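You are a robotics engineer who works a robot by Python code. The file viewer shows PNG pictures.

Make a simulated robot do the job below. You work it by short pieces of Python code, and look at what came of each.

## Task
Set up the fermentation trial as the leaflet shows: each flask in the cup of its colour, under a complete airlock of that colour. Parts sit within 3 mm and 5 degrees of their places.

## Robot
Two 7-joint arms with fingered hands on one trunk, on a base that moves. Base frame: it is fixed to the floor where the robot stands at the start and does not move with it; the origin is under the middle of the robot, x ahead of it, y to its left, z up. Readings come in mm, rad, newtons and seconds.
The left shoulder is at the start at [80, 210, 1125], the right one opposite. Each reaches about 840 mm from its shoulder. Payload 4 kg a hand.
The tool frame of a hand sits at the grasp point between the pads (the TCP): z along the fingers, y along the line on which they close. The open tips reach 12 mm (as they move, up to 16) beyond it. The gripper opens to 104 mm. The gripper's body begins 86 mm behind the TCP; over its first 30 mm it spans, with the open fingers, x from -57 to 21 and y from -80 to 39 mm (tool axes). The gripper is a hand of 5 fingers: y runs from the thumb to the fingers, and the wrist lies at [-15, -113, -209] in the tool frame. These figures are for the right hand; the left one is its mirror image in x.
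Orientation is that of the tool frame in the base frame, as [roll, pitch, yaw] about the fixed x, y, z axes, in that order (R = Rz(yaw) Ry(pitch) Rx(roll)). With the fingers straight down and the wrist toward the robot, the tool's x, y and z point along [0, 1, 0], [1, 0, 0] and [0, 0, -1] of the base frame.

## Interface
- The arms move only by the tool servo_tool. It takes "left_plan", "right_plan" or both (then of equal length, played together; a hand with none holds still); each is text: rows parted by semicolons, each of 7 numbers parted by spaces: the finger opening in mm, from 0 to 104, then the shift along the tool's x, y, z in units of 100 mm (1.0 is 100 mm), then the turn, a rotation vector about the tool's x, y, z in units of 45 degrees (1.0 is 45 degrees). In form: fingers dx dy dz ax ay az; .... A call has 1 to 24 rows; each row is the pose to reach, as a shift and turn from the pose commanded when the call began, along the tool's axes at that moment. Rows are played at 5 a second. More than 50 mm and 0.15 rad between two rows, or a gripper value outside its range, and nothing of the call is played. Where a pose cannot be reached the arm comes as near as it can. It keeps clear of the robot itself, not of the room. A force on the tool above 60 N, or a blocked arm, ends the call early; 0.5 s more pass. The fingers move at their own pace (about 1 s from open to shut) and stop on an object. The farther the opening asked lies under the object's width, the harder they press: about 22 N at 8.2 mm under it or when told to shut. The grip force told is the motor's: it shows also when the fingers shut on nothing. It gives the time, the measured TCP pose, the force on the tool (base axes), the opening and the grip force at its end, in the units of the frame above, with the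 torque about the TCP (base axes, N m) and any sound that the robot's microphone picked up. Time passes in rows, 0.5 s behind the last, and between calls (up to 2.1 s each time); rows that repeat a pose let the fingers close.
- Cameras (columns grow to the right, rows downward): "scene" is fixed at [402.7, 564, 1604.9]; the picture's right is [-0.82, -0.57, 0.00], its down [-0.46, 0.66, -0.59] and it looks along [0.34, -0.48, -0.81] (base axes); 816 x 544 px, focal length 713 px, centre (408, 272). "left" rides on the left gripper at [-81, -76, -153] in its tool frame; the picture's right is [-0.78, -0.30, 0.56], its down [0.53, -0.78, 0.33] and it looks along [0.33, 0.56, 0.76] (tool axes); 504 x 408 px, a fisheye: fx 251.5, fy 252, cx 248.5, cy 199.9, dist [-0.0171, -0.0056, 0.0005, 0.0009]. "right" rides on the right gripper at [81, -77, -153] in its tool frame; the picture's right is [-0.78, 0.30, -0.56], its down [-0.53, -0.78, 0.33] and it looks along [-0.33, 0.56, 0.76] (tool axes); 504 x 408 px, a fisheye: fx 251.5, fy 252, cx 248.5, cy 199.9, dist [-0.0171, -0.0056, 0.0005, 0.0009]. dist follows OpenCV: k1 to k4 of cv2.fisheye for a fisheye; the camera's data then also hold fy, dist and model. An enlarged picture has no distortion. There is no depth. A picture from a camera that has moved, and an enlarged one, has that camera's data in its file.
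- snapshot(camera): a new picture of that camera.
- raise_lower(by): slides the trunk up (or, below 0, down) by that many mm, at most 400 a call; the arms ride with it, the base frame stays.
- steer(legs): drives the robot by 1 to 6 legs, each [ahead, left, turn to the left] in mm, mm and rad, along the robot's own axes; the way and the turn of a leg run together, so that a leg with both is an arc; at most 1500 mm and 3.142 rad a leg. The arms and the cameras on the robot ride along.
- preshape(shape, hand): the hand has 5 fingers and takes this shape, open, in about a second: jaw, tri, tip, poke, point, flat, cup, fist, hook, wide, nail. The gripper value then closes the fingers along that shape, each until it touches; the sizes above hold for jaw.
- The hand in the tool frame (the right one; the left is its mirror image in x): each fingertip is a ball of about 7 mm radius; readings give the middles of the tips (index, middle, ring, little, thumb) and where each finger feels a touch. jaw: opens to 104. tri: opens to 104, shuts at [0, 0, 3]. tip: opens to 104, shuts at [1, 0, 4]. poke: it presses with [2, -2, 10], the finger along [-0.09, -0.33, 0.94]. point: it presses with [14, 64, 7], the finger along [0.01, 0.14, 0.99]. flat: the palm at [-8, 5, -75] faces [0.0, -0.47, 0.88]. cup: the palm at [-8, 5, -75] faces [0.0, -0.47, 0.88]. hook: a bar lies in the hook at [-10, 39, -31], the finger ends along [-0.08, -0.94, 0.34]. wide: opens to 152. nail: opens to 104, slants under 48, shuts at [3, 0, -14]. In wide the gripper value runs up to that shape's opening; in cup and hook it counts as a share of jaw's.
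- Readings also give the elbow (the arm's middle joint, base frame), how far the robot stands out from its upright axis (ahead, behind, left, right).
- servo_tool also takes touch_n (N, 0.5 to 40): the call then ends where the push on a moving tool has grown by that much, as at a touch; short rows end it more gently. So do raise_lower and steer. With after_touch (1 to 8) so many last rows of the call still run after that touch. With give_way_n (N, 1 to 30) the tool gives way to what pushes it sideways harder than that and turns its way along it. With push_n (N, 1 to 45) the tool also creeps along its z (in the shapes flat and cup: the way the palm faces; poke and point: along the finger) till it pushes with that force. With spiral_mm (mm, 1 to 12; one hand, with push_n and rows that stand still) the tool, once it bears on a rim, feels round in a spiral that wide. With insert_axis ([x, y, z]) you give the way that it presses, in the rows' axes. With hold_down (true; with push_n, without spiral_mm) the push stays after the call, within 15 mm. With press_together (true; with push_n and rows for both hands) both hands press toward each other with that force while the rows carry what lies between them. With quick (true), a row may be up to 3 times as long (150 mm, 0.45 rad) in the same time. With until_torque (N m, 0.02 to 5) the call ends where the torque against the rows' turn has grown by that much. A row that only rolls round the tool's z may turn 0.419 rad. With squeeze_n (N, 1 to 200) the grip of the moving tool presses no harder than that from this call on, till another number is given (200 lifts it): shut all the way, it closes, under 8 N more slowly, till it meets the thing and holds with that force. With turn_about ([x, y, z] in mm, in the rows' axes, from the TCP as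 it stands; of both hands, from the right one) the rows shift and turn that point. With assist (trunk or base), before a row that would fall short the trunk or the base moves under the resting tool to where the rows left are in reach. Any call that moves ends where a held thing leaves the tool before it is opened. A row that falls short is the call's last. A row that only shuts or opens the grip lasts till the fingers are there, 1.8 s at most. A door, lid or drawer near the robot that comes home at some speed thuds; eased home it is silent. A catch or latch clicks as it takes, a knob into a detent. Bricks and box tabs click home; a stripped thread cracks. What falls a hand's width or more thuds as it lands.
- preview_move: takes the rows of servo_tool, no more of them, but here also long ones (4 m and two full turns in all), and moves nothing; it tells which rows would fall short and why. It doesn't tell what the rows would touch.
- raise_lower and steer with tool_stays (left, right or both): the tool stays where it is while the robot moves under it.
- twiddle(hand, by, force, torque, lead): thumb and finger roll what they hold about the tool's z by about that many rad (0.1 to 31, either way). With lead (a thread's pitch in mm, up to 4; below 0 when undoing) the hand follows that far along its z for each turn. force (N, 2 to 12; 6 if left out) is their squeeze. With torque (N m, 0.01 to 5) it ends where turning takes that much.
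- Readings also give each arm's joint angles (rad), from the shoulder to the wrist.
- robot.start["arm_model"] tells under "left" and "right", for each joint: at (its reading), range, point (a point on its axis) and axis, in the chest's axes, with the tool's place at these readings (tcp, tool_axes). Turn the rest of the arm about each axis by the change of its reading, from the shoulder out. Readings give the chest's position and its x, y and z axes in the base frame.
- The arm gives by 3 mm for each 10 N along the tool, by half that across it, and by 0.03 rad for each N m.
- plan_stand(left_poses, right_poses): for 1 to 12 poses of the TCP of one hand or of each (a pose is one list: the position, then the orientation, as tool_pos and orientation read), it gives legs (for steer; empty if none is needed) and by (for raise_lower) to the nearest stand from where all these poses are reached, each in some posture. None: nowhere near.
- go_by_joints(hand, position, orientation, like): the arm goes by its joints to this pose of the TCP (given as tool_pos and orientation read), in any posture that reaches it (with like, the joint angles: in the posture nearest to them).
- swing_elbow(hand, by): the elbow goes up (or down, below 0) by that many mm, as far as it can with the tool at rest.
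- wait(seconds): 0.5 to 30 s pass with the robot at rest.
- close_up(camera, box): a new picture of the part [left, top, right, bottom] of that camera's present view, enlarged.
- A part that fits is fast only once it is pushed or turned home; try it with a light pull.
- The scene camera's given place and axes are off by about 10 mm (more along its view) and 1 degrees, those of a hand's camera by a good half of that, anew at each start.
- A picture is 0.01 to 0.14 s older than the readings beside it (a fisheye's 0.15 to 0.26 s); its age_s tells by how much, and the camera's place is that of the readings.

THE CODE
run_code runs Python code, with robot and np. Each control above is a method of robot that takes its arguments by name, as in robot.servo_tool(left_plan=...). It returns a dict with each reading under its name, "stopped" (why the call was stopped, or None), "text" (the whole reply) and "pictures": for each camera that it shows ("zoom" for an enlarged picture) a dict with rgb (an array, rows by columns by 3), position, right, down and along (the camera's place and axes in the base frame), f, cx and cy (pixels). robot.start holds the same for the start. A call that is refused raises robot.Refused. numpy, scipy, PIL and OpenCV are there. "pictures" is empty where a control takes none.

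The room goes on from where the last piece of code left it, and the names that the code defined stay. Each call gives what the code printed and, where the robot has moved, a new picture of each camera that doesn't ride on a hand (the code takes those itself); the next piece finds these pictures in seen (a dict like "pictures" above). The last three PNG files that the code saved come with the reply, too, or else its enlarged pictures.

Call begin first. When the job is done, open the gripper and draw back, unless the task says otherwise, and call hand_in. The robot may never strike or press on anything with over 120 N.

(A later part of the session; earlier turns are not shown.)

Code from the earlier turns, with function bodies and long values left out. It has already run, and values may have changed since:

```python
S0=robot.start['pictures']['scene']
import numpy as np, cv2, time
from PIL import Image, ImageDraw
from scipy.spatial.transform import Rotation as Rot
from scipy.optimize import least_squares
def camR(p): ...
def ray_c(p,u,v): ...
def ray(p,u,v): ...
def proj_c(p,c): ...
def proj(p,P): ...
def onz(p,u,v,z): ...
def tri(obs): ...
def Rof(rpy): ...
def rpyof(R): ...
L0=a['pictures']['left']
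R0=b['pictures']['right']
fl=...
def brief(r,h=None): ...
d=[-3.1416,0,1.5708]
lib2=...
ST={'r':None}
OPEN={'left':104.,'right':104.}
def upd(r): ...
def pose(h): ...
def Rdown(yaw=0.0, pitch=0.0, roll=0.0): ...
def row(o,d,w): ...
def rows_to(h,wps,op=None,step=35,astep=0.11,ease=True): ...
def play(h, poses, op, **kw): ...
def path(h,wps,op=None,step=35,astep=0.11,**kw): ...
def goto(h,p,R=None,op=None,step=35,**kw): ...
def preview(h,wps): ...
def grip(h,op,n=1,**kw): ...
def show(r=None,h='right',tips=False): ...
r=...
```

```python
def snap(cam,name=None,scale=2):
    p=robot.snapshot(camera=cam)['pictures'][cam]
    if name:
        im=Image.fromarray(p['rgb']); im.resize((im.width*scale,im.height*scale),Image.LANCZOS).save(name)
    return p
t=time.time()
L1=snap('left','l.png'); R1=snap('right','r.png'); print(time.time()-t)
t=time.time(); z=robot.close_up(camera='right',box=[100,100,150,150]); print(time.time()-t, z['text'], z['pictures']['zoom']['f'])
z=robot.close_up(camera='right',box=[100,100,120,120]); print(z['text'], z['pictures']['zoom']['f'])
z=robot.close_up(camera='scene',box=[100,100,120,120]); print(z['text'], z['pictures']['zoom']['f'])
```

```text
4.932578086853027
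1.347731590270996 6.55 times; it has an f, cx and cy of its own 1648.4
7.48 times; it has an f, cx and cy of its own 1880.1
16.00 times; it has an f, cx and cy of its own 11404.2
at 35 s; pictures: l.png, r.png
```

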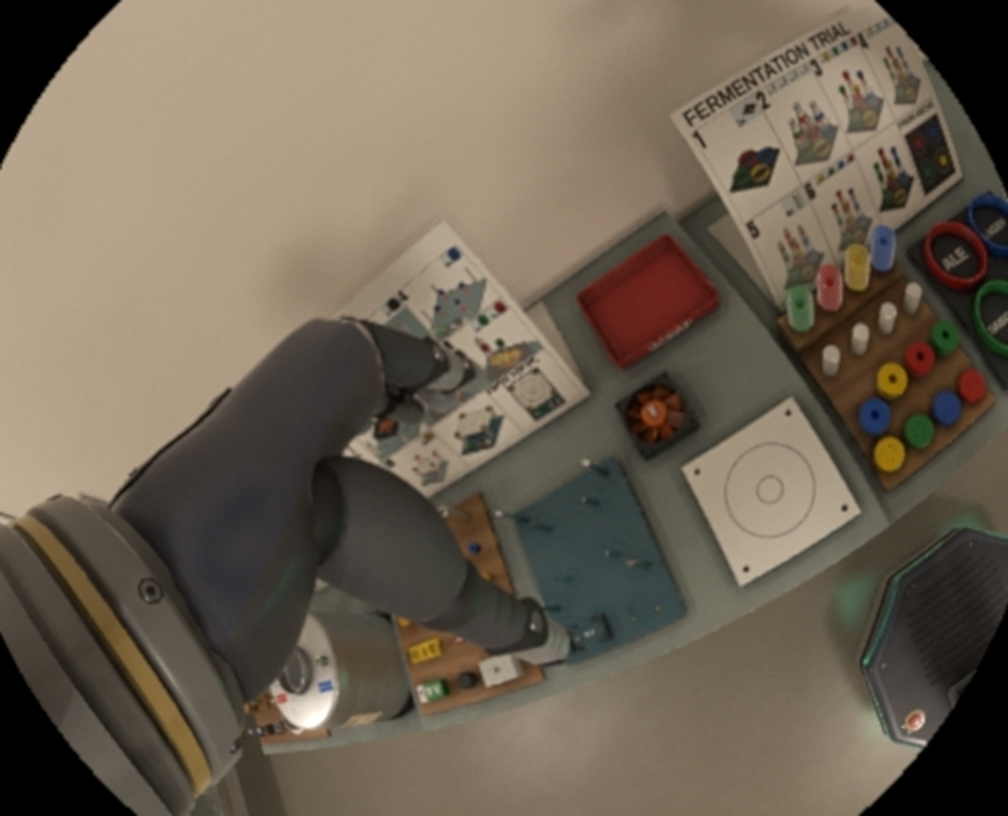

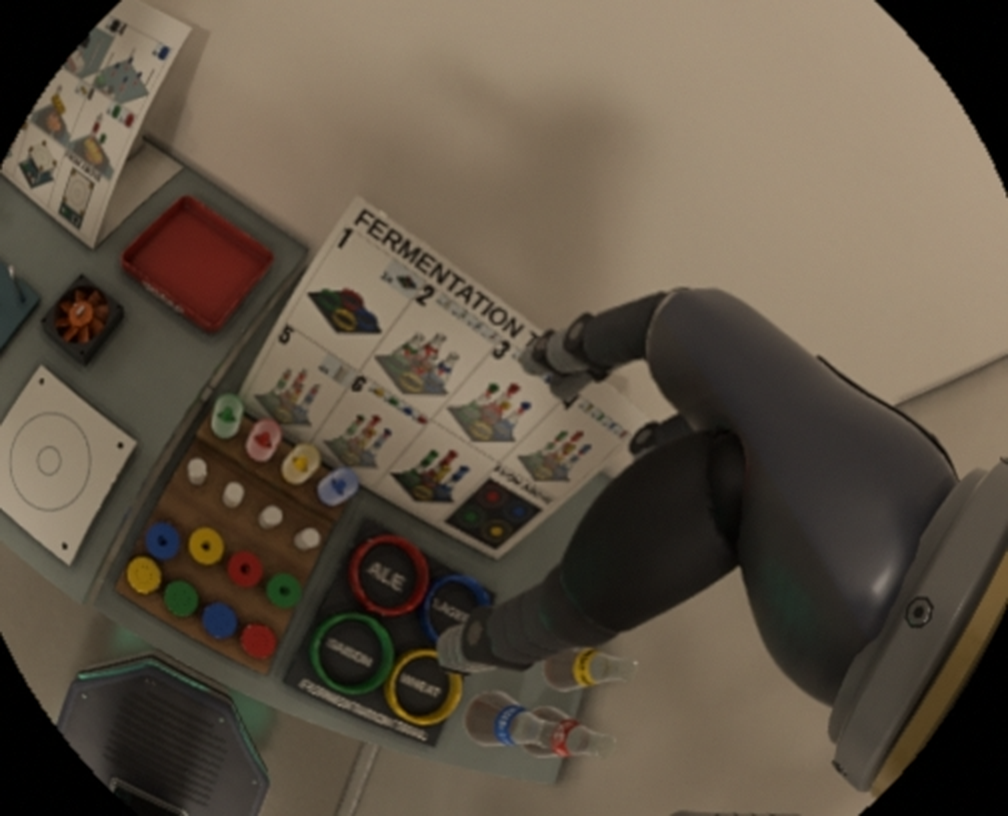

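```python
lib3=r'''
import pickle
def zoom(cam,P,size,base=None,minbox=30):
    # enlarged picture round the 3D point P, about size mm wide
    b=base or rawcam(cam)
    u,v=proj(b,P); d=np.linalg.norm(np.array(P)-np.array(b['position']))
    W,H=(816,544) if cam=='scene' else (504,408)
    s=max(size/d*b['f'],minbox)/2
    if not(0<u<W and 0<v<H): return None
    sx=s*(1.5 if cam=='scene' else 1)
    box=[int(max(0,u-sx)),int(max(0,v-s)),int(min(W,u+sx)),int(min(H,v+s))]
    try: p=robot.close_up(camera=cam,box=box)['pictures']['zoom']
    except robot.Refused as e: print('refused',e); return None
    p=dict(p); p['cam']=cam; p['t']=ST['r']['t']
    if cam!='scene': p['tool']=pose(cam)
    return p
MOUNT={}
def learn_mount(cam,p):
    tp,tR=pose(cam); MOUNT[cam]=(tR.T@(np.array(p['position'])-tp),tR.T@camR(p),{k:p[k] for k in ('f','fy','cx','cy','dist','model')})
def rawcam(cam):
    if cam=='scene': return S0
    tp,tR=pose(cam); m,M,k=MOUNT[cam]; R=tR@M
    return dict(position=tp+tR@m,right=R[:,0],down=R[:,1],along=R[:,2],**k)
def sheet(ps,name,cols=3,w=500):
    ims=[Image.fromarray(p['rgb']) if isinstance(p,dict) else (Image.fromarray(p) if isinstance(p,np.ndarray) else p) for p in ps if p is not None]
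    ims=[i.resize((w,int(i.height*w/i.width)),Image.LANCZOS) for i in ims]
    hh=max(i.height for i in ims); rows=(len(ims)+cols-1)//cols
    o=Image.new('RGB',(w*min(cols,len(ims)),hh*rows))
    for k,i in enumerate(ims): o.paste(i,((k%cols)*w,(k//cols)*hh))
    o.save(name)
'''
open('lib3.py','w').write(lib3); exec(lib3)
learn_mount('left',L1); learn_mount('right',R1); print(MOUNT)
# areas to enlarge in each view
AREAS={'capsL':([660,335,805],140),'capsR':([660,235,805],140),'trayG':([635,105,790],140),'trayY':([630,0,790],140),'trayR':([765,98,790],120),'trayB':([760,-8,790],120),
 'leafA':([975,290,980],190),'leafB':([965,60,985],190),'leafC':([895,30,860],170),'plate':([690,520,800],200)}
def occl(cam,P):
    b=rawcam(cam); u,v=proj(b,P)
    if cam=='scene': return False
    if np.hypot(u-248,v-200)>262 or u<12 or v<12 or u>492 or v>396: return True
    if cam=='left': u=504-u
    return (u>285 and 150<v<350) or (u>400 and v>150)
VIEWS=[]
def capture(cam,areas=None):
    V={'cam':cam,'pics':{}}
    for k,(P,s) in (areas or AREAS).items():
        if occl(cam,P): continue
        z=zoom(cam,P,s)
        if z: V['pics'][k]=z
    VIEWS.append(V); print(len(VIEWS)-1,cam,list(V['pics'])); return V
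t=time.time()
capture('right'); capture('left')
Rl=Rdown(-60,30)
print(preview('left',[([640,600,1150],Rdown(-30,15)),([640,580,1080],Rl)]))
print(time.time()-t)
sheet(list(VIEWS[0]['pics'].values()),'a.png',4,380); sheet(list(VIEWS[1]['pics'].values()),'b.png',4,380)
```

```text
{'left': (array([ -79.91,  -75.59, -153.45]), array([[-0.78,  0.53,  0.33],
       [-0.29, -0.78,  0.56],
       [ 0.56,  0.34,  0.76]]), {'f': 251.5, 'fy': 252.0, 'cx': 248.5, 'cy': 199.9, 'dist': array([-0.02, -0.01,  0.  ,  0.  ]), 'model': 'fisheye'}), 'right': (array([  82.29,  -75.  , -153.41]), array([[-0.78, -0.54, -0.33],
       [ 0.3 , -0.78,  0.56],
       [-0.56,  0.33,  0.76]]), {'f': 251.5, 'fy': 252.0, 'cx': 248.5, 'cy': 199.9, 'dist': array([-0.02, -0.01,  0.  ,  0.  ]), 'model': 'fisheye'})}
0 right ['capsL', 'capsR', 'trayG', 'trayY', 'trayR', 'trayB', 'leafA', 'leafB', 'leafC', 'plate']
1 left ['capsL', 'capsR', 'trayR', 'leafA', 'leafB', 'leafC', 'plate']
every row is in reach
left fingertips at the last pose, as now bent (base frame): [[661.0, 530.0, 1107.0], [676.0, 538.0, 1107.0], [690.0, 547.0, 1111.0], [697.0, 565.0, 1126.0], [615.0, 621.0, 1050.0]]
24.91982078552246
at 42 s; pictures: scene, a.png, b.png
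```

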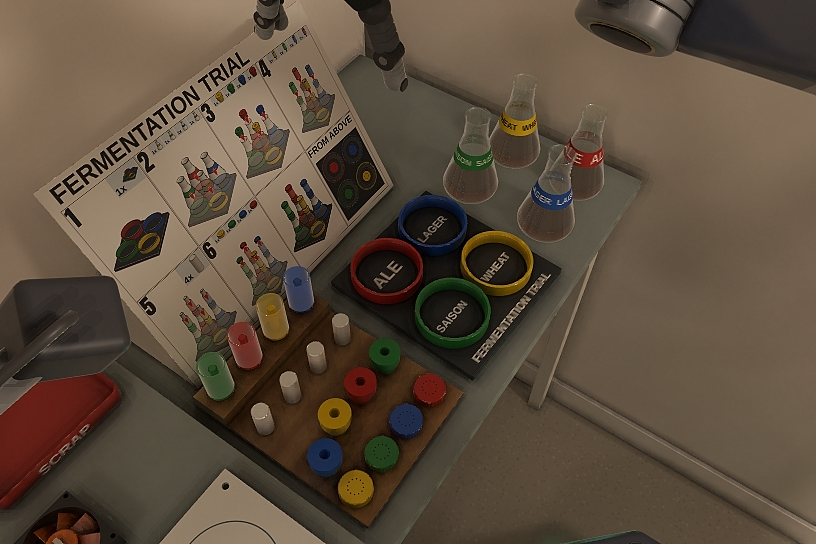

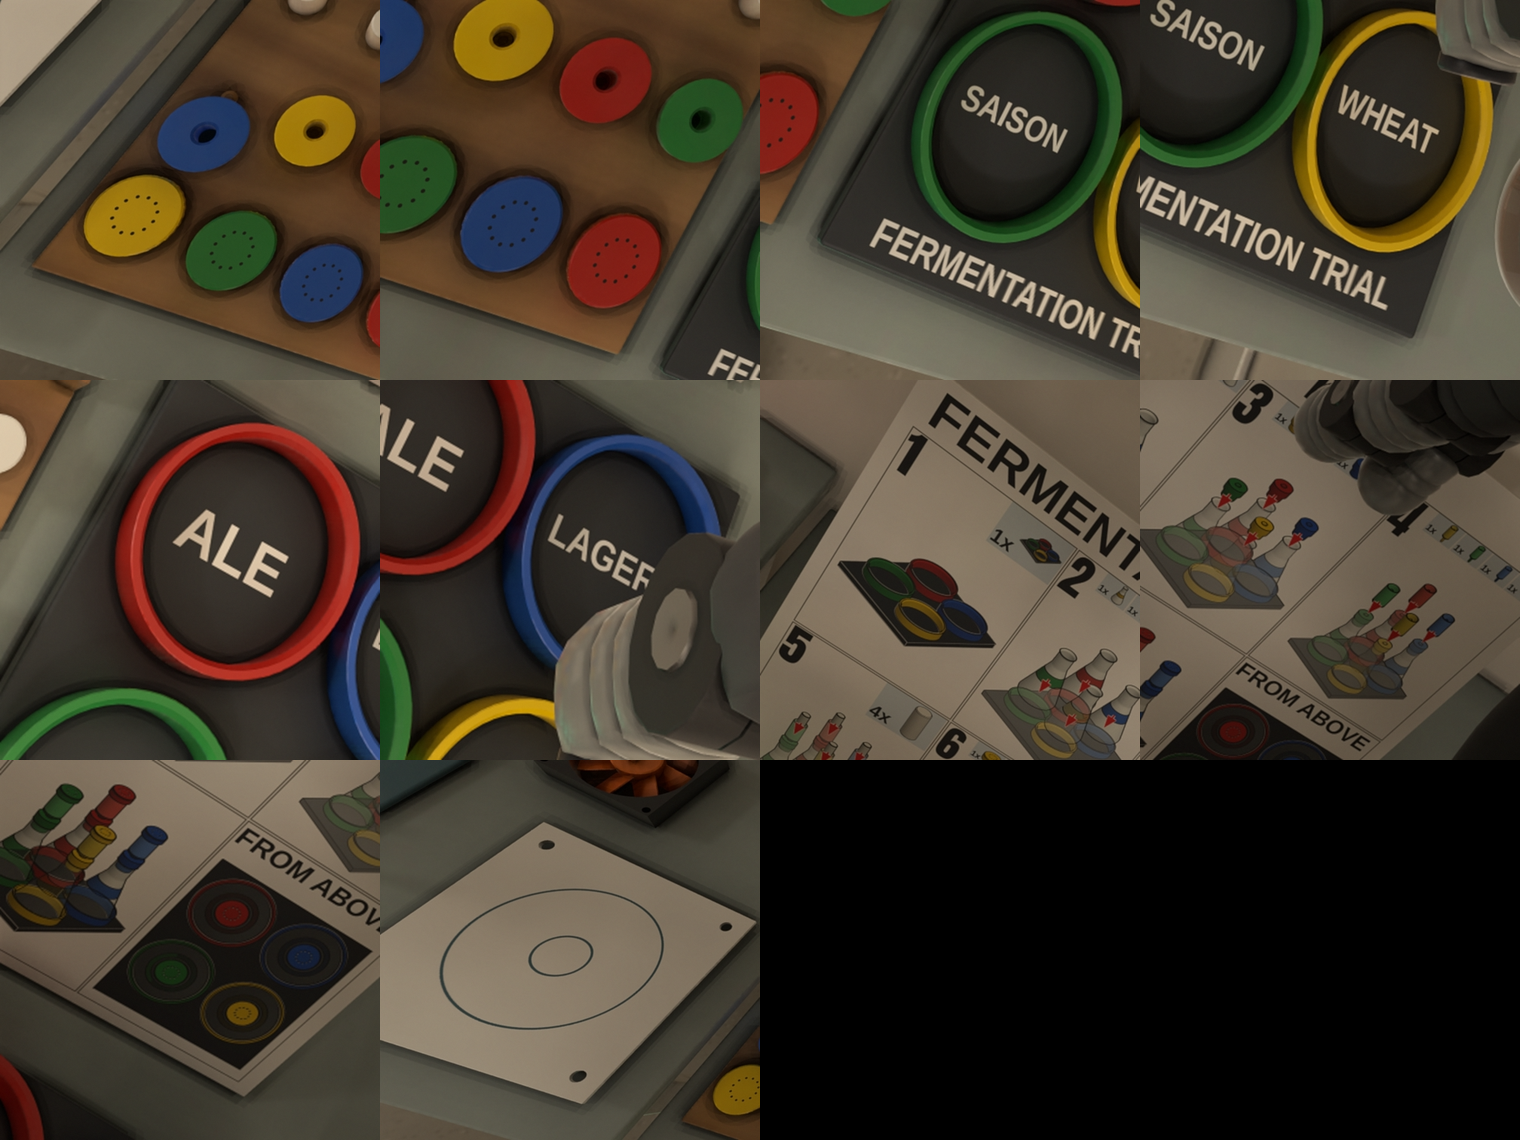

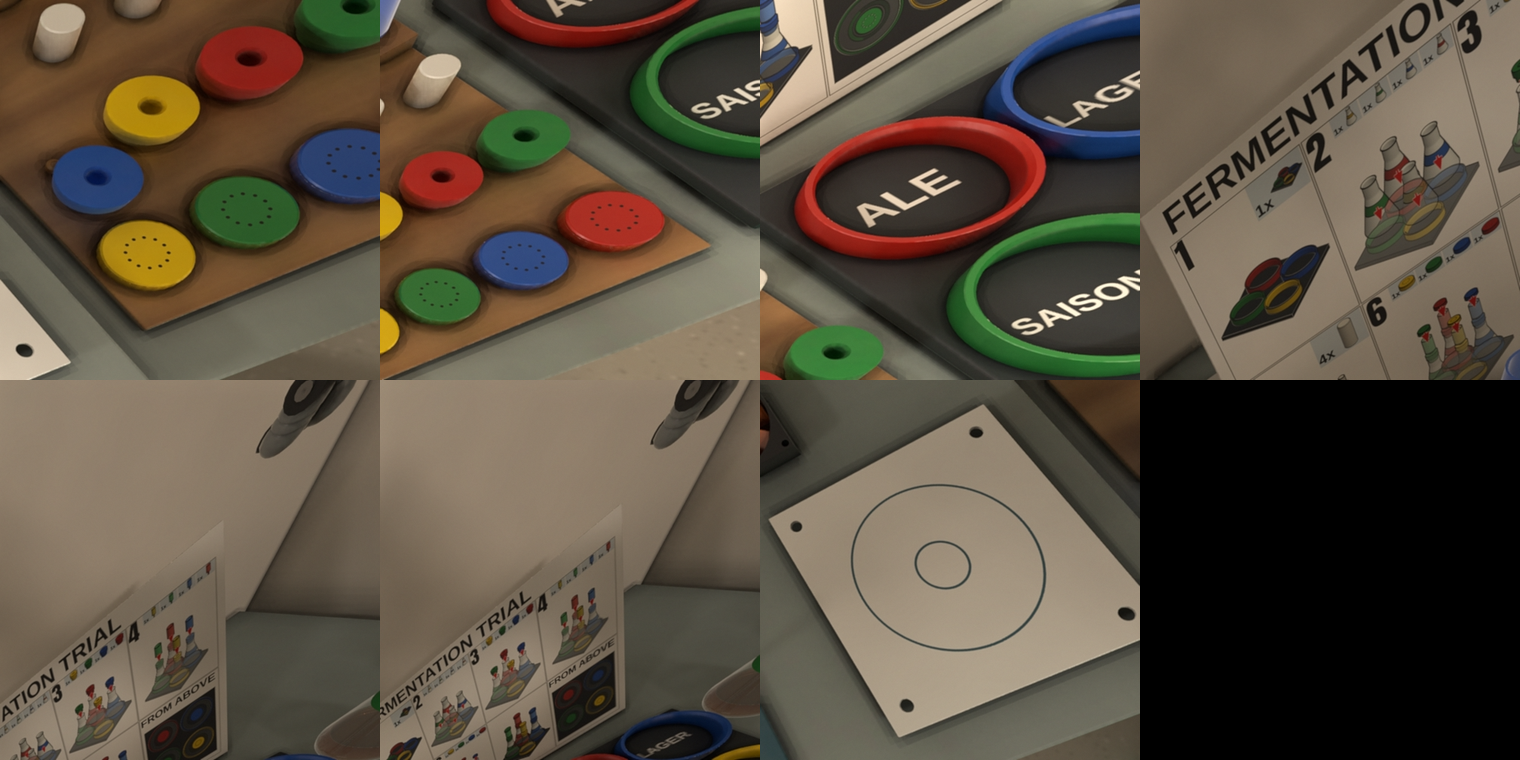

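```python
r=path('left',[([640,600,1150],Rdown(-30,15))]); show(h='left'); upd(robot.wait(seconds=0.5))
capture('left')
r=path('left',[([660,560,1080],Rl)]); show(h='left'); upd(robot.wait(seconds=0.5))
capture('left')
snap('left','l.png')
capture('scene')
print(preview('right',[([720,200,1080],Rdown(0)),([640,250,1000],Rdown(35)),([700,60,1060],Rdown(-30)),([700,-100,1100],Rdown(0)),([640,-100,1100],Rdown(25,20)),([700,100,1050],Rdown(0,30))]))
```

```text
t 46.9 left pos [639.7, 599.9, 1151.2] ori [2.88, 0.002, 1.052] F [-0.4, -0.4, 0.5] T [-0.04, -0.01, 0.0] open 103.7 grip 0.0 elb [317.1, 662.9, 1091.3] stop None
    ["left joints allow a turn about the tool's z of: [1.92, -2.443]"]
2 left ['capsL', 'capsR', 'trayG', 'trayY', 'trayR', 'trayB', 'leafA', 'leafB', 'leafC', 'plate']
t 52.4 left pos [659.5, 558.4, 1079.7] ori [2.62, 0.0, 0.523] F [0.2, 0.4, 0.6] T [0.04, 0.02, 0.0] open 103.7 grip 0.1 elb [332.4, 625.9, 1058.3] stop None
    ["left joints allow a turn about the tool's z of: [1.92, -3.84]"]
3 left ['capsL', 'capsR', 'trayG', 'trayY', 'trayR', 'trayB', 'leafA', 'leafB', 'leafC', 'plate']
4 scene ['capsL', 'capsR', 'trayG', 'trayY', 'trayR', 'trayB', 'leafA', 'leafB', 'leafC']
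every row is in reach
right fingertips at the last pose, as now bent (base frame): [[753.0, 108.0, 1077.0], [753.0, 90.0, 1076.0], [666.0, 74.0, 1095.0], [662.0, 63.0, 1099.0], [650.0, 99.0, 1019.0]]
at 60 s; pictures: scene, l.png
```

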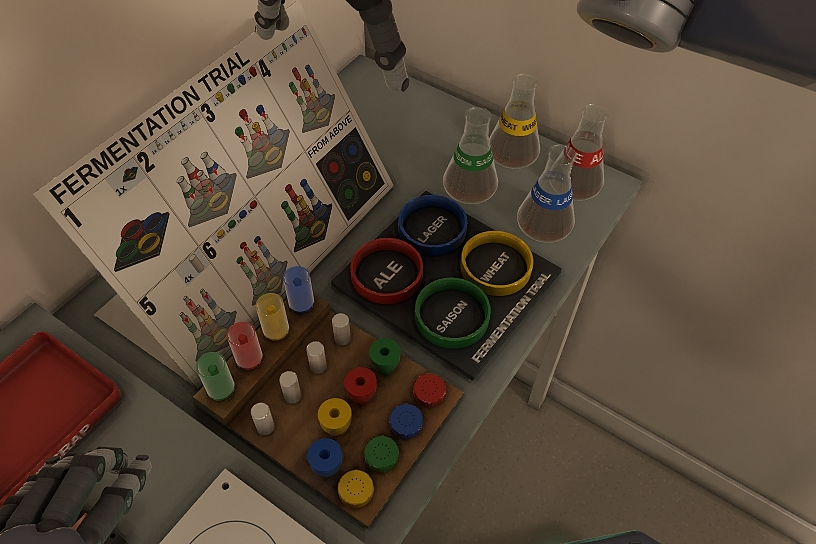

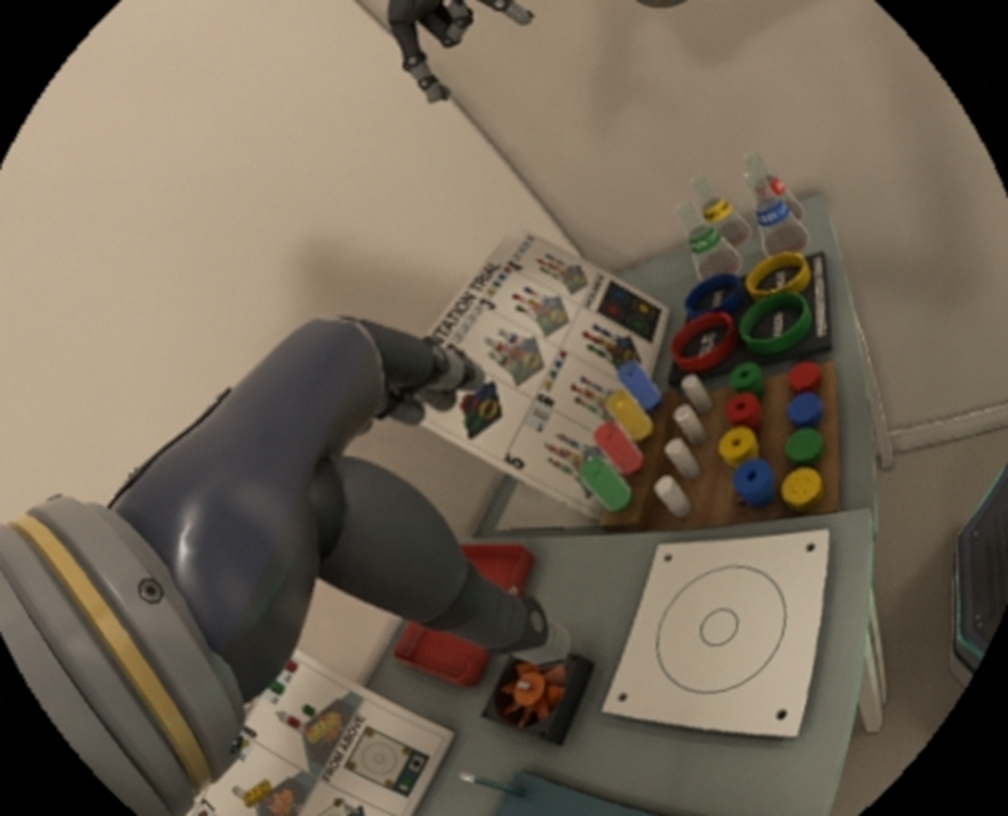

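```python
A2=dict(AREAS)
A2.update({'floatL':([765,335,800],110),'floatR':([765,235,800],110),'bodyL':([830,335,850],130),'bodyR':([830,235,850],130)})
AF={'flG':([745,-100,870],210),'flY':([735,-205,870],210),'flB':([632,-115,870],210),'flR':([630,-205,870],210)}
for p,R in [([720,150,1050],Rdown(0)),([680,250,1000],Rdown(35)),([700,60,1060],Rdown(-30))]:
    r=goto('right',p,R); show(); upd(robot.wait(seconds=0.5))
    capture('right',A2)
snap('right','r.png')
```

```text
t 64.2 right pos [720.3, 147.7, 1049.5] ori [-3.139, 0.0, 1.572] F [-1.0, -0.1, -0.3] T [0.02, -0.03, 0.03] open 97.7 grip 0.1 elb [510.2, -130.4, 1153.7] stop None
    ["right joints allow a turn about the tool's z of: [2.443, -2.967]"]
5 right ['capsL', 'capsR', 'trayG', 'trayY', 'trayR', 'trayB', 'leafA', 'leafB', 'leafC', 'floatL', 'floatR', 'bodyL', 'bodyR']
t 70.7 right pos [680.3, 249.5, 1000.0] ori [-3.138, 0.003, 2.181] F [-0.3, 1.1, 0.3] T [0.01, 0.03, 0.0] open 97.7 grip 0.0 elb [510.4, -108.3, 1136.1] stop None
    ["right joints allow a turn about the tool's z of: [2.793, -2.967]"]
6 right ['capsL', 'capsR', 'trayG', 'trayR', 'trayB', 'leafA', 'plate', 'floatL', 'floatR', 'bodyL', 'bodyR']
t 78.4 right pos [698.5, 61.2, 1059.2] ori [3.14, -0.004, 1.053] F [0.3, -0.6, 0.8] T [0.02, 0.0, 0.0] open 97.7 grip 0.0 elb [488.5, -151.8, 1147.3] stop None
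    ["right joints allow a turn about the tool's z of: [1.745, -4.014]"]
7 right ['capsR', 'trayG', 'trayY', 'trayR', 'trayB', 'leafA', 'leafB', 'leafC', 'floatR', 'bodyR']
at 83 s; pictures: scene, r.png
```

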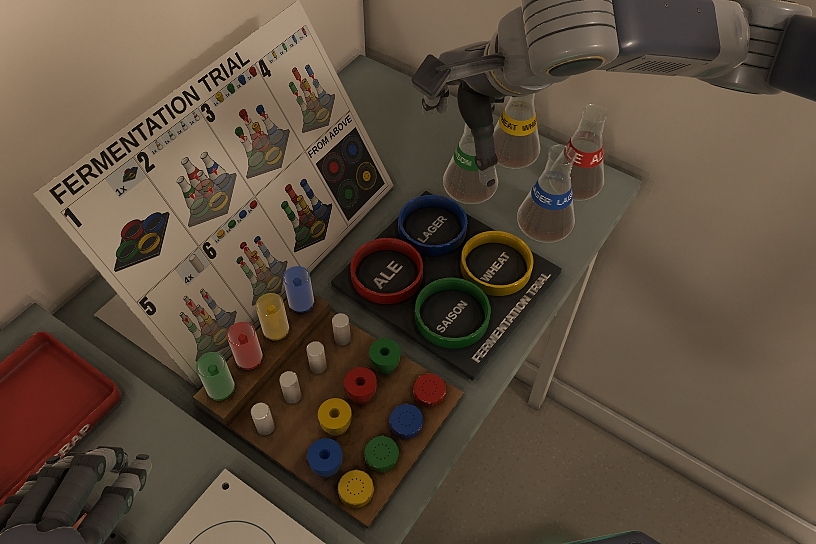

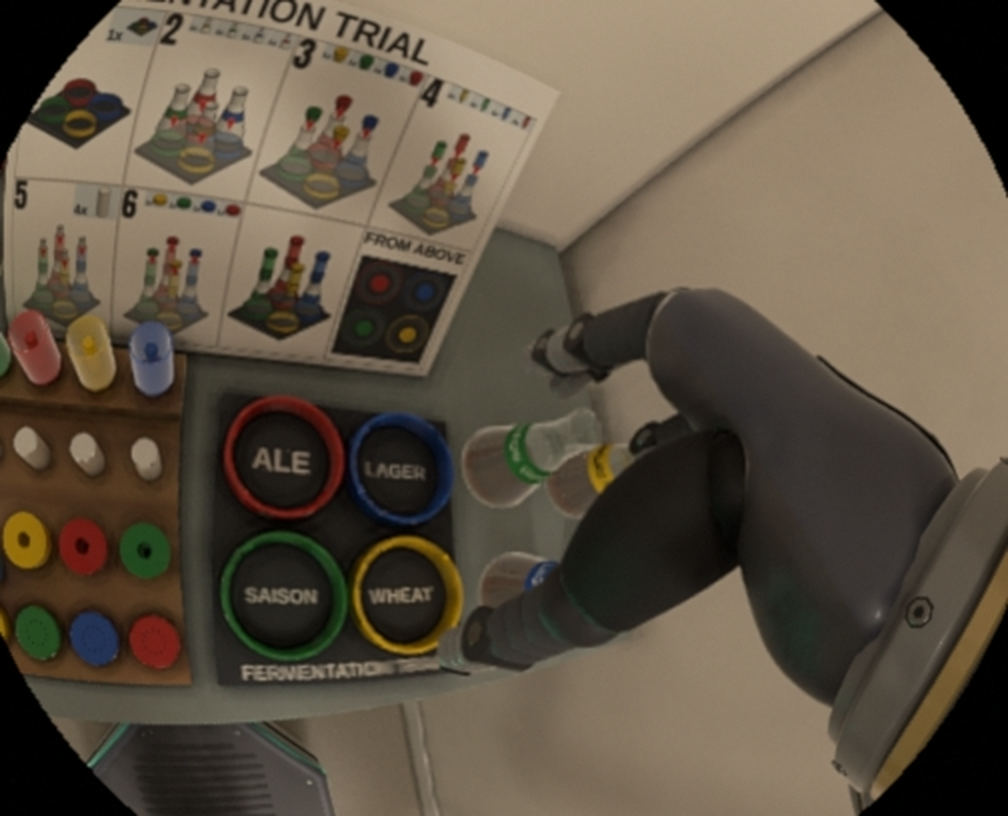

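```python
A3=dict(A2); A3.update(AF)
for p,R in [([760,-50,1080],Rdown(-25,15)),([660,-40,1090],Rdown(0,25)),([700,150,1020],Rdown(10,30))]:
    r=goto('right',p,R); show(); upd(robot.wait(seconds=0.5))
    capture('right',A3)
    snap('right','r%d.png'%len(VIEWS))
```

```text
t 86.2 right pos [759.9, -51.7, 1081.4] ori [2.879, 0.002, 1.134] F [-1.0, -0.1, -0.3] T [-0.02, 0.01, -0.01] open 97.7 grip 0.1 elb [423.2, -212.1, 1151.8] stop None
    ["right joints allow a turn about the tool's z of: [0.698, -3.84]"]
8 right ['trayY', 'trayR', 'trayB', 'leafB', 'leafC', 'flG', 'flY', 'flB', 'flR']
t 91.8 right pos [660.1, -38.2, 1087.7] ori [2.704, 0.003, 1.572] F [-0.3, -0.7, 0.1] T [-0.02, -0.01, -0.01] open 97.7 grip 0.0 elb [266.4, -248.0, 1126.3] stop None
    ["right joints allow a turn about the tool's z of: [1.047, -0.698]"]
9 right ['trayG', 'trayY', 'trayR', 'trayB', 'leafA', 'leafB', 'leafC', 'floatR', 'bodyL', 'bodyR', 'flG', 'flY', 'flB', 'flR']
t 99.9 right pos [700.3, 149.9, 1020.7] ori [2.618, -0.003, 1.742] F [0.2, -0.3, 0.1] T [-0.02, -0.01, 0.0] open 97.7 grip 0.1 elb [376.1, -157.1, 1047.9] stop None
    ["right joints allow a turn about the tool's z of: [3.84, -1.047]"]
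10 right ['capsL', 'capsR', 'trayR', 'trayB', 'leafA', 'leafC', 'floatL', 'floatR', 'bodyL', 'bodyR', 'flG', 'flY']
at 105 s; pictures: scene, r9.png, r10.png, r11.png
```

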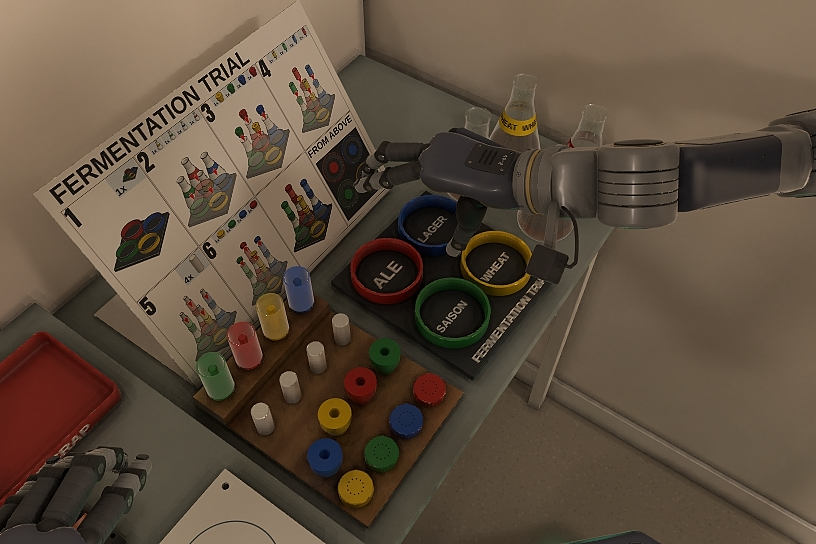

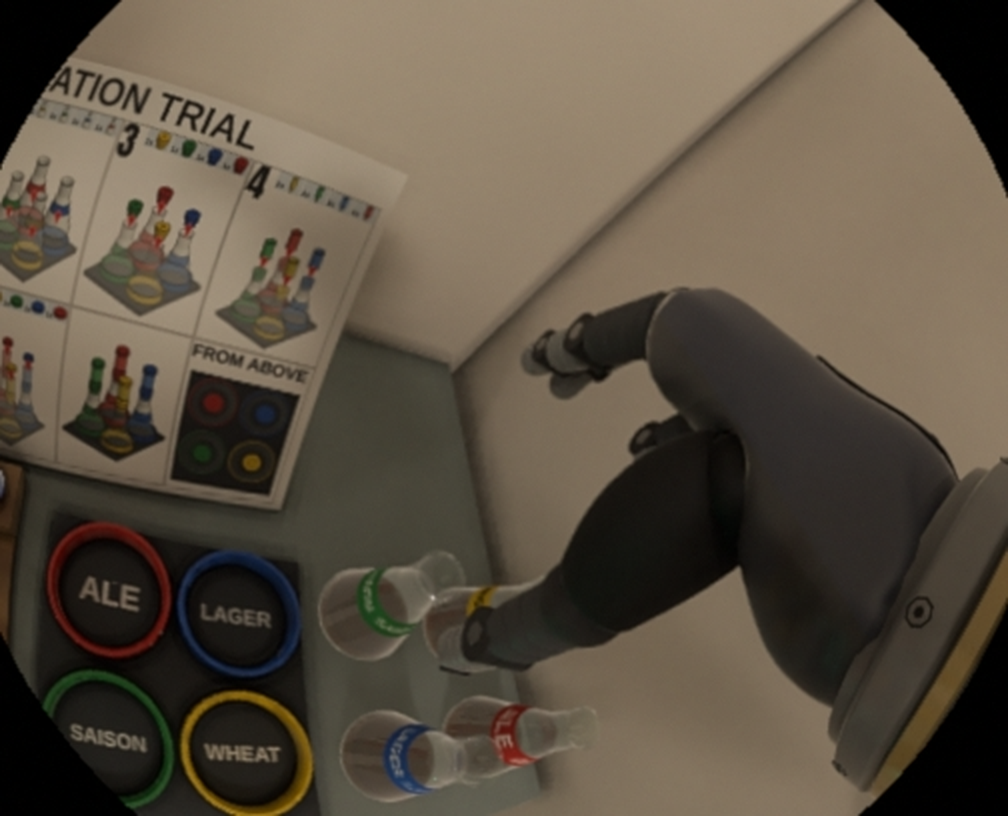

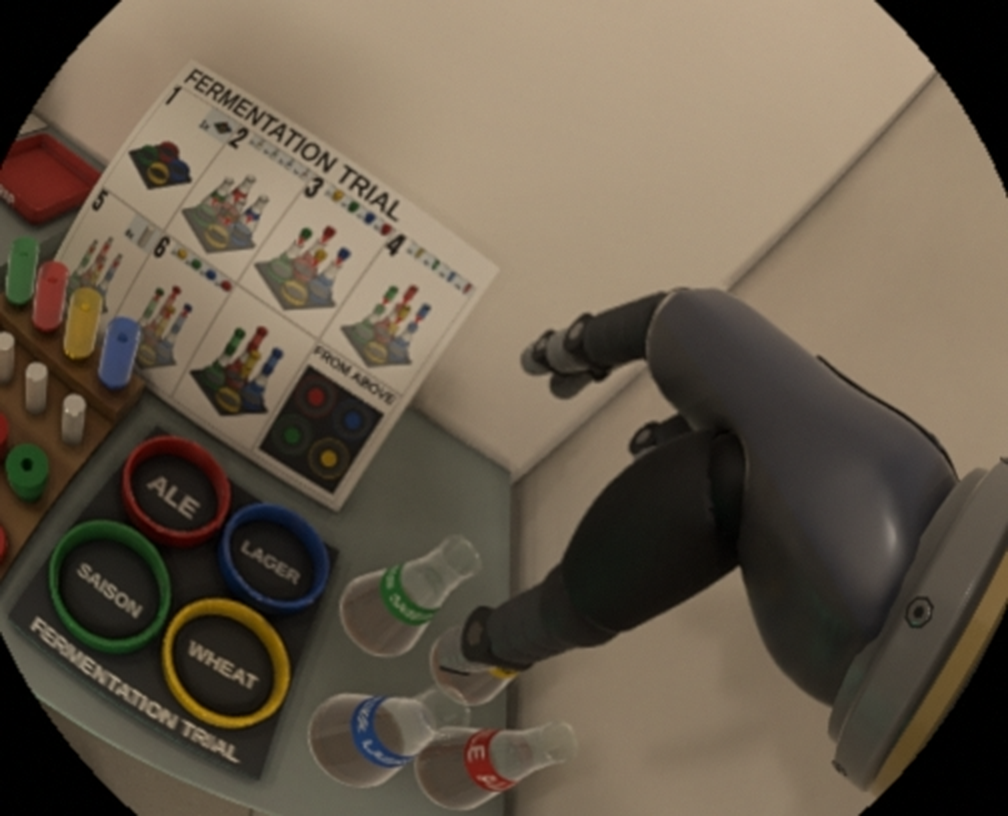

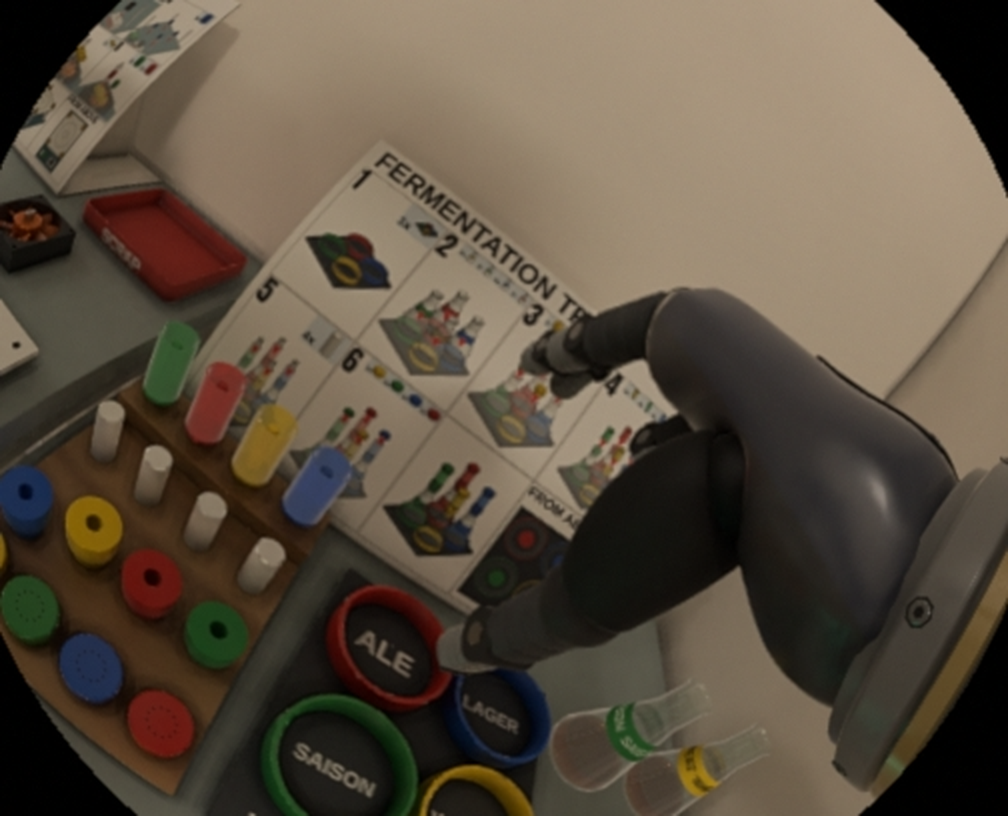

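```python
lib4=r'''
CAL={'scene':np.zeros(6),'left':np.zeros(6),'right':np.zeros(6)}
def fix(p,extra=None,cal=None):
    c=(cal or CAL)[p['cam']]; R=camR(p); o=np.array(p['position'],float)
    o=o+R@c[:3]; R=R@Rot.from_rotvec(c[3:]).as_matrix()
    e=extra if extra is not None else p.get('adj')
    if e is not None:
        o=o+e[:3]; R=Rot.from_rotvec(e[3:]).as_matrix()@R
    q=dict(p); q.update(position=o,right=R[:,0],down=R[:,1],along=R[:,2]); return q
def basis(n):
    n=np.array(n,float); n/=np.linalg.norm(n)
    ex=np.cross([0,1.,0],n) if abs(n[1])<.9 else np.cross([1.,0,0],n); ex/=np.linalg.norm(ex); ey=np.cross(n,ex)
    return -ey,-ex,n   # picture right=-y, down=-x for a flat patch
def ortho(p,C,n,half,res=0.25):
    e1,e2,n=basis(n); N=int(half/res); g=np.arange(-N,N+1)*res
    U,V=np.meshgrid(g,g); P=np.array(C)+U.reshape(-1,1)*e1+V.reshape(-1,1)*e2
    uv=proj(p,P).astype(np.float32).reshape(len(g),len(g),2)
    im=cv2.remap(p['rgb'],uv[...,0]-PIX,uv[...,1]-PIX,cv2.INTER_CUBIC)
    H,W=p['rgb'].shape[:2]; ok=(uv[...,0]>1)&(uv[...,0]<W-2)&(uv[...,1]>1)&(uv[...,1]<H-2)
    return im,ok
PIX=0.0
def feat(im,s=1.5,S=10):
    g=im.astype(np.float32).max(2); g=np.log(g+15)
    return cv2.GaussianBlur(g,(0,0),s)-cv2.GaussianBlur(g,(0,0),S)
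def match(p,C,n,T,half,search,res=0.25):
    im,ok=ortho(p,C,n,half+search,res); f=feat(im); f[~ok]=0
    m=cv2.matchTemplate(f,T,cv2.TM_CCOEFF_NORMED); _,sc,_,(x,y)=cv2.minMaxLoc(m)
    if x==0 or y==0 or x==m.shape[1]-1 or y==m.shape[0]-1: return None,0
    if ok[y:y+T.shape[0],x:x+T.shape[1]].mean()<0.995: return None,0
    dx=(m[y,x-1]-m[y,x+1])/(2*(m[y,x-1]-2*sc+m[y,x+1])); dy=(m[y-1,x]-m[y+1,x])/(2*(m[y-1,x]-2*sc+m[y+1,x]))
    e1,e2,_=basis(n); c=(m.shape[0]-1)/2
    return np.array(C)+((x+dx-c)*e1+(y+dy-c)*e2)*res,sc
'''
open('lib4.py','w').write(lib4); exec(lib4)
V0=VIEWS[0]['pics']
nL=np.array([-0.88,0.035,0.47]); nL/=np.linalg.norm(nL); up=np.array([0,0,1.])
ims=[ortho(V0['capsL'],[650,335,797],up,70,0.4)[0],ortho(V0['capsR'],[650,235,797],up,70,0.4)[0],ortho(V0['trayG'],[635,105,785],up,70,0.4)[0],ortho(V0['trayY'],[630,0,785],up,70,0.4)[0],
ortho(V0['trayR'],[765,98,785],up,70,0.4)[0],ortho(V0['leafA'],[975,290,980],nL,140,0.8)[0],ortho(V0['leafB'],[965,60,985],nL,140,0.8)[0],ortho(V0['leafC'],[895,30,860],nL,140,0.8)[0]]
sheet(ims,'a.png',4,351)
sheet(list(VIEWS[4]['pics'].values()),'b.png',3,500)
```

```text
at 105 s; pictures: a.png, b.png
```

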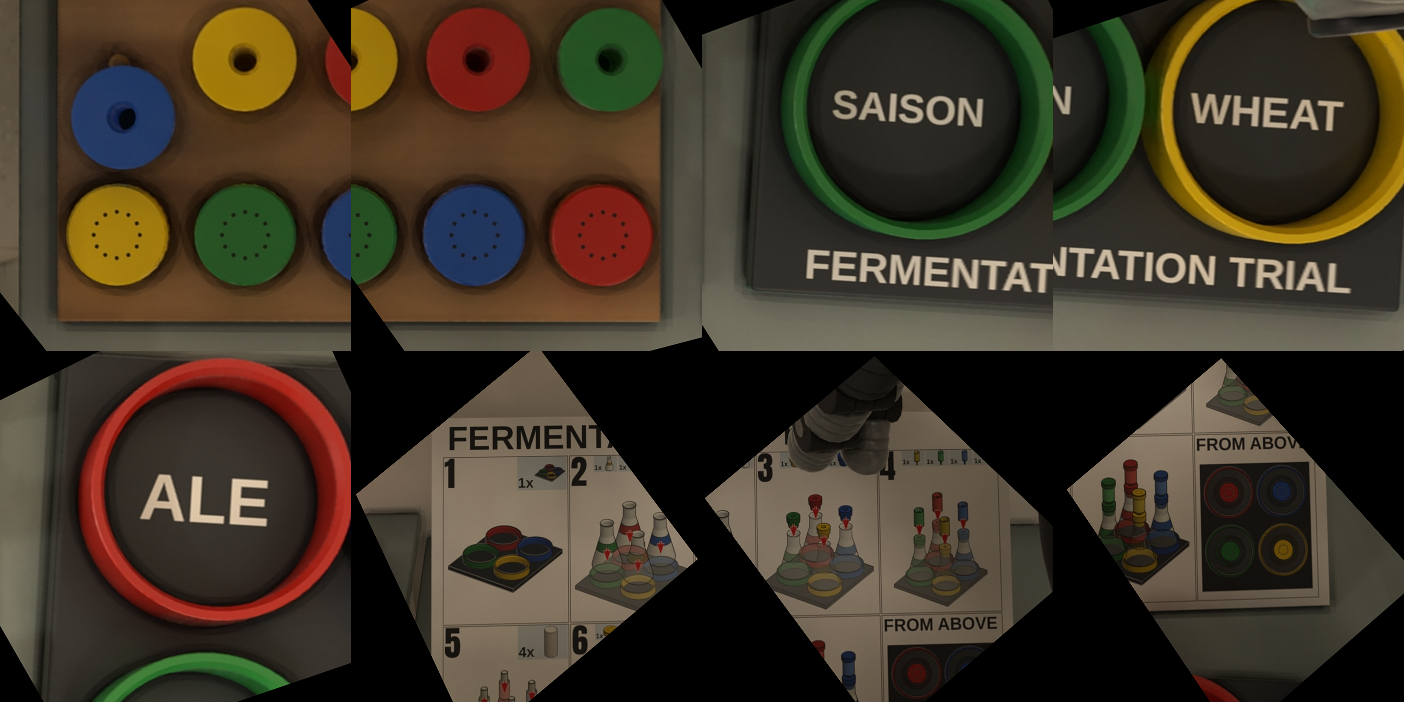

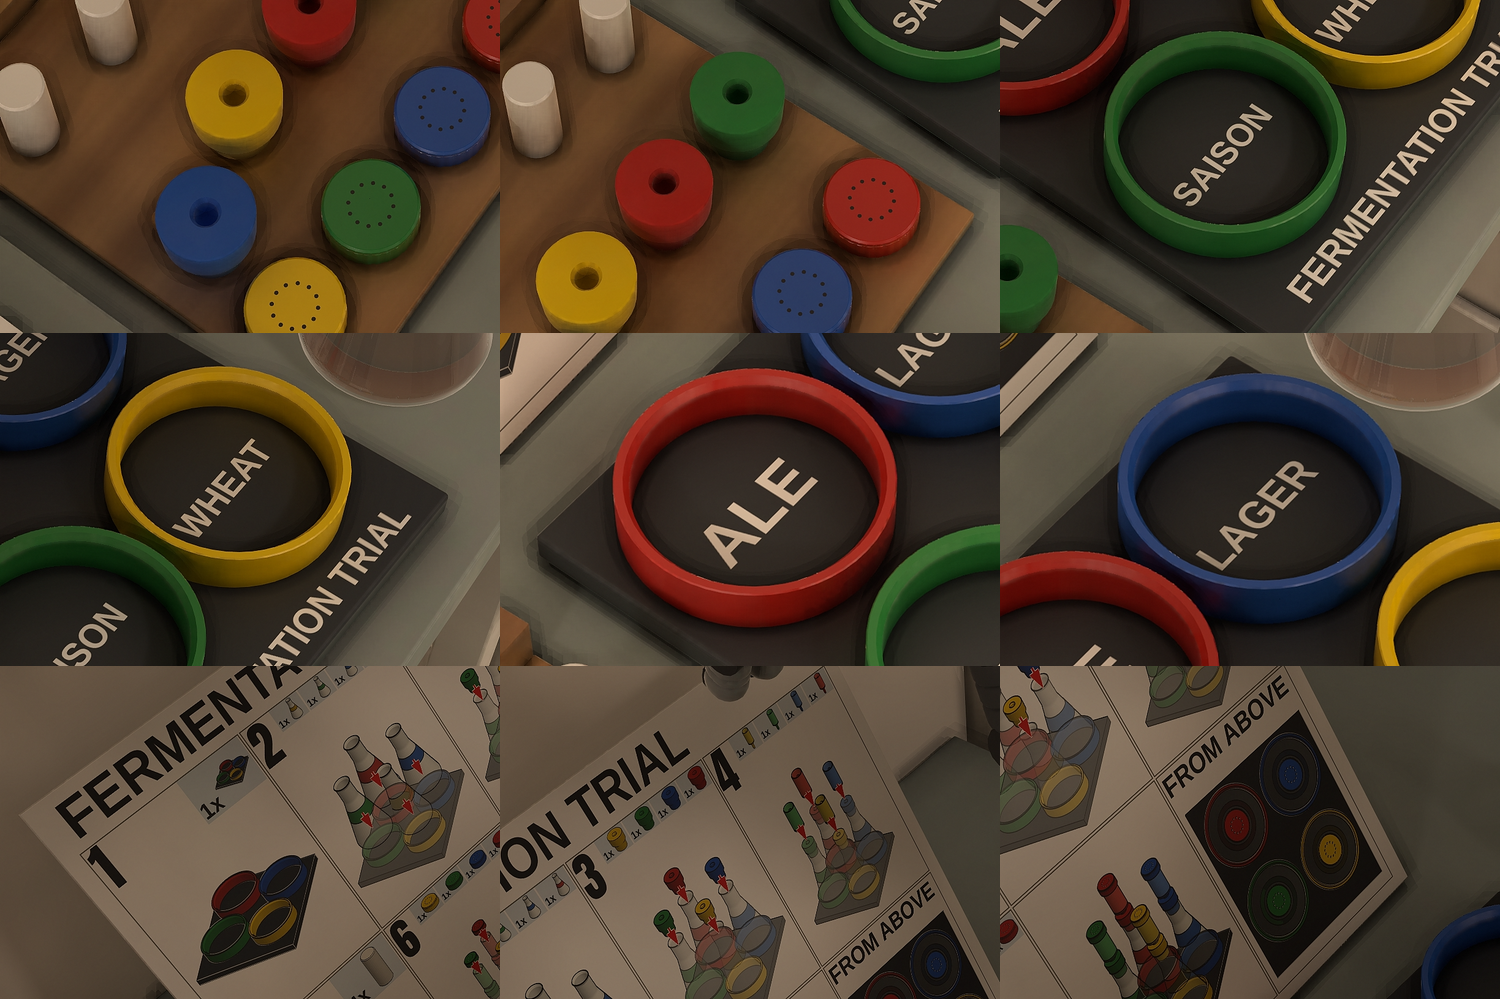

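```python
def lp(C,n,u,v,res):
    e1,e2,_=basis(n); return np.array(C,float)+((u-175)*e1+(v-175)*e2)*res
LM={}
for k,(area,P,h) in dict(capY=('capsL',[626,358.2,797],14),capG=('capsL',[626,307,797],14),capB=('capsR',[626,255.8,797],14),capR=('capsR',[626,204.6,797],14),
   SAISON=('trayG',[661.8,92.6,785],14),FERM=('trayG',[597.8,111.8,785],11),WHEAT=('trayY',[655.2,-15.6,785],14),TRIAL=('trayY',[590,-24.8,785],11),TION=('trayY',[592,23,785],11),ALE=('trayR',[775,86,785],15),LAGER=('trayB',[768,-15,785],12)).items():
    LM[k]=dict(area=area,P=np.array(P,float),n=up,h=h,res=0.25)
for k,(area,C,u,v) in dict(lFERM=('leafA',[975,290,980],150,92),lp1=('leafA',[975,290,980],154,207),l1x=('leafA',[975,290,980],200,122),lp3=('leafB',[965,60,985],122,209),lp4=('leafB',[965,60,985],238,209),lFA=('leafC',[895,30,860],180,100),lab=('leafC',[895,30,860],202,174),lfin=('leafC',[895,30,860],90,160)).items():
    LM[k]=dict(area=area,P=lp(C,nL,u,v,0.8),n=nL,h=22,res=0.4)
def vadj(i): return VIEWS[i].get('adj',np.zeros(6))
def collect(search,thr=0.6,ref=0):
    OBS=[]
    for k,l in LM.items():
        p0=fix(VIEWS[ref]['pics'][l['area']],vadj(ref))
        T=feat(ortho(p0,l['P'],l['n'],l['h']+8,l['res'])[0]); m=int(l['h']/l['res']); c=T.shape[0]//2; T=T[c-m:c+m+1,c-m:c+m+1].copy()
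        for i,V in enumerate(VIEWS):
            if l['area'] not in V['pics']: continue
            p=V['pics'][l['area']]; q=fix(p,vadj(i))
            s=search*(1.5 if l['n'][2]<.9 else 1)
            if k.startswith('cap'): s=min(s,24)
            Q,sc=match(q,l['P'],l['n'],T,l['h'],s,l['res'])
            if Q is not None and sc>thr: OBS.append((k,i,p,ray_c(p,*proj(q,Q)),sc))
    return OBS
def BA(OBS,sig=0.0004,loss='soft_l1'):
    keys=list(LM); nV=len(VIEWS); cams=['scene','left','right']
    x0=np.concatenate([CAL[c] for c in cams]+[vadj(i) for i in range(nV)]+[LM[k]['P'] for k in keys])
    pre=[(keys.index(k),i,cams.index(p['cam']),camR(p),np.array(p['position']),d) for k,i,p,d,sc in OBS]
    ki=np.array([a[0] for a in pre]);vi=np.array([a[1] for a in pre]);ci=np.array([a[2] for a in pre]);Rs=np.array([a[3] for a in pre]);os=np.array([a[4] for a in pre]);ds=np.array([a[5] for a in pre])
    isS=np.array([V['cam']=='scene' for V in VIEWS])
    def parts(x): return x[:18].reshape(3,6),x[18:18+6*nV].reshape(nV,6),x[18+6*nV:].reshape(-1,3)
    def res(x,raw=False):
        c,a,P=parts(x)
        Rc=Rot.from_rotvec(c[:,3:]).as_matrix()[ci]; Ra=Rot.from_rotvec(a[:,3:]).as_matrix()[vi]
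        o=os+np.einsum('nij,nj->ni',Rs,c[ci,:3])+a[vi,:3]; R=Ra@Rs@Rc
        v=np.einsum('nji,nj->ni',R,P[ki]-o); dist=np.linalg.norm(v,axis=1,keepdims=True); e=v/dist-ds
        if raw: return e*dist
        pa=a/np.array([.6]*3+[.0015]*3); pa[isS]*=100
        return np.concatenate([(e/sig).ravel(),pa.ravel(),(c/np.array([10]*3+[.02]*3)).ravel()])
    s=least_squares(res,x0,loss=loss,x_scale='jac')
    c,a,P=parts(s.x)
    for j,n in enumerate(cams): CAL[n]=c[j].copy()
    for i,V in enumerate(VIEWS): V['adj']=a[i].copy()
    for j,k in enumerate(keys): LM[k]['P']=P[j].copy()
    e=np.linalg.norm(res(s.x,True),axis=1)
    return e,s
OBS=collect(25); print(len(OBS))
e,s=BA(OBS,0.001); print(np.percentile(e,[50,80,90,100]))
OBS=[o for o,x in zip(OBS,e) if x<2]; e,s=BA(OBS,0.001); print(len(OBS),np.percentile(e,[50,80,90,100]))
np.set_printoptions(precision=4); print(CAL); np.set_printoptions(precision=2)
for k,l in LM.items(): print(k,l['P'],sum(o[0]==k for o in OBS))
for i,V in enumerate(VIEWS): print(i,V['cam'],V['adj'][:3],V['adj'][3:]*1000,sum(o[1]==i for o in OBS))
```

```text
162
[0.09 0.14 0.17 0.46]
162 [0.09 0.14 0.17 0.46]
{'scene': array([-16.4369,  -2.9139,  23.8315,   0.0095,   0.0055,  -0.0065]), 'left': array([-0.6638, -4.064 , -5.9822, -0.007 , -0.0007, -0.0018]), 'right': array([-5.7542,  3.4462,  8.0404,  0.0109, -0.0045,  0.0006])}
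capY [629.64 359.43 801.82] 6
capG [629.98 309.45 801.77] 8
capB [630.36 259.47 801.59] 8
capR [630.72 209.49 801.52] 9
SAISON [666.36 103.05 795.91] 8
FERM [604.57 121.03 795.66] 8
WHEAT [660.79  -1.38 795.47] 8
TRIAL [598.02 -10.56 795.39] 8
TION [599.64  35.43 795.44] 7
ALE [775.68  97.04 795.8 ] 10
LAGER [769.6   -0.28 795.8 ] 10
lFERM [1009.83  313.87 1029.27] 9
lp1 [964.53 310.73 950.97] 9
l1x [ 998.01  273.76 1007.87] 9
lp3 [962.11 103.39 944.05] 8
lp4 [961.64   7.54 942.41] 8
lFA [933.21  24.74 893.19] 9
lab [903.75   8.06 841.76] 10
lfin [910.02  99.9  853.62] 10
0 right [-0.12 -0.46  0.21] [-1.63  0.38 -0.24] 19
1 left [-0.04 -0.24 -0.09] [-0.39  0.95  0.15] 13
2 left [-0.03  0.42  0.23] [ 0.14 -0.93  0.47] 19
3 left [ 0.05 -0.26 -0.04] [-0.13 -0.1  -0.5 ] 17
4 scene [ 0. -0. -0.] [-0.  0.  0.] 16
5 right [-0.16  0.64  0.08] [ 0.65  0.42 -1.1 ] 17
6 right [ 0.23  0.21 -0.36] [0.23 0.37 1.38] 9
7 right [0.18 0.08 0.19] [-0.13 -0.54  0.41] 17
8 right [-0.1  -0.1  -0.42] [ 0.13  0.24 -1.23] 9
9 right [-0.02 -0.09  0.24] [-0.1  -0.77  0.66] 15
10 right [-0.01 -0.05 -0.09] [ 0.03 -0.05  0.11] 11
at 105 s; pictures: none, as the robot has not moved
```

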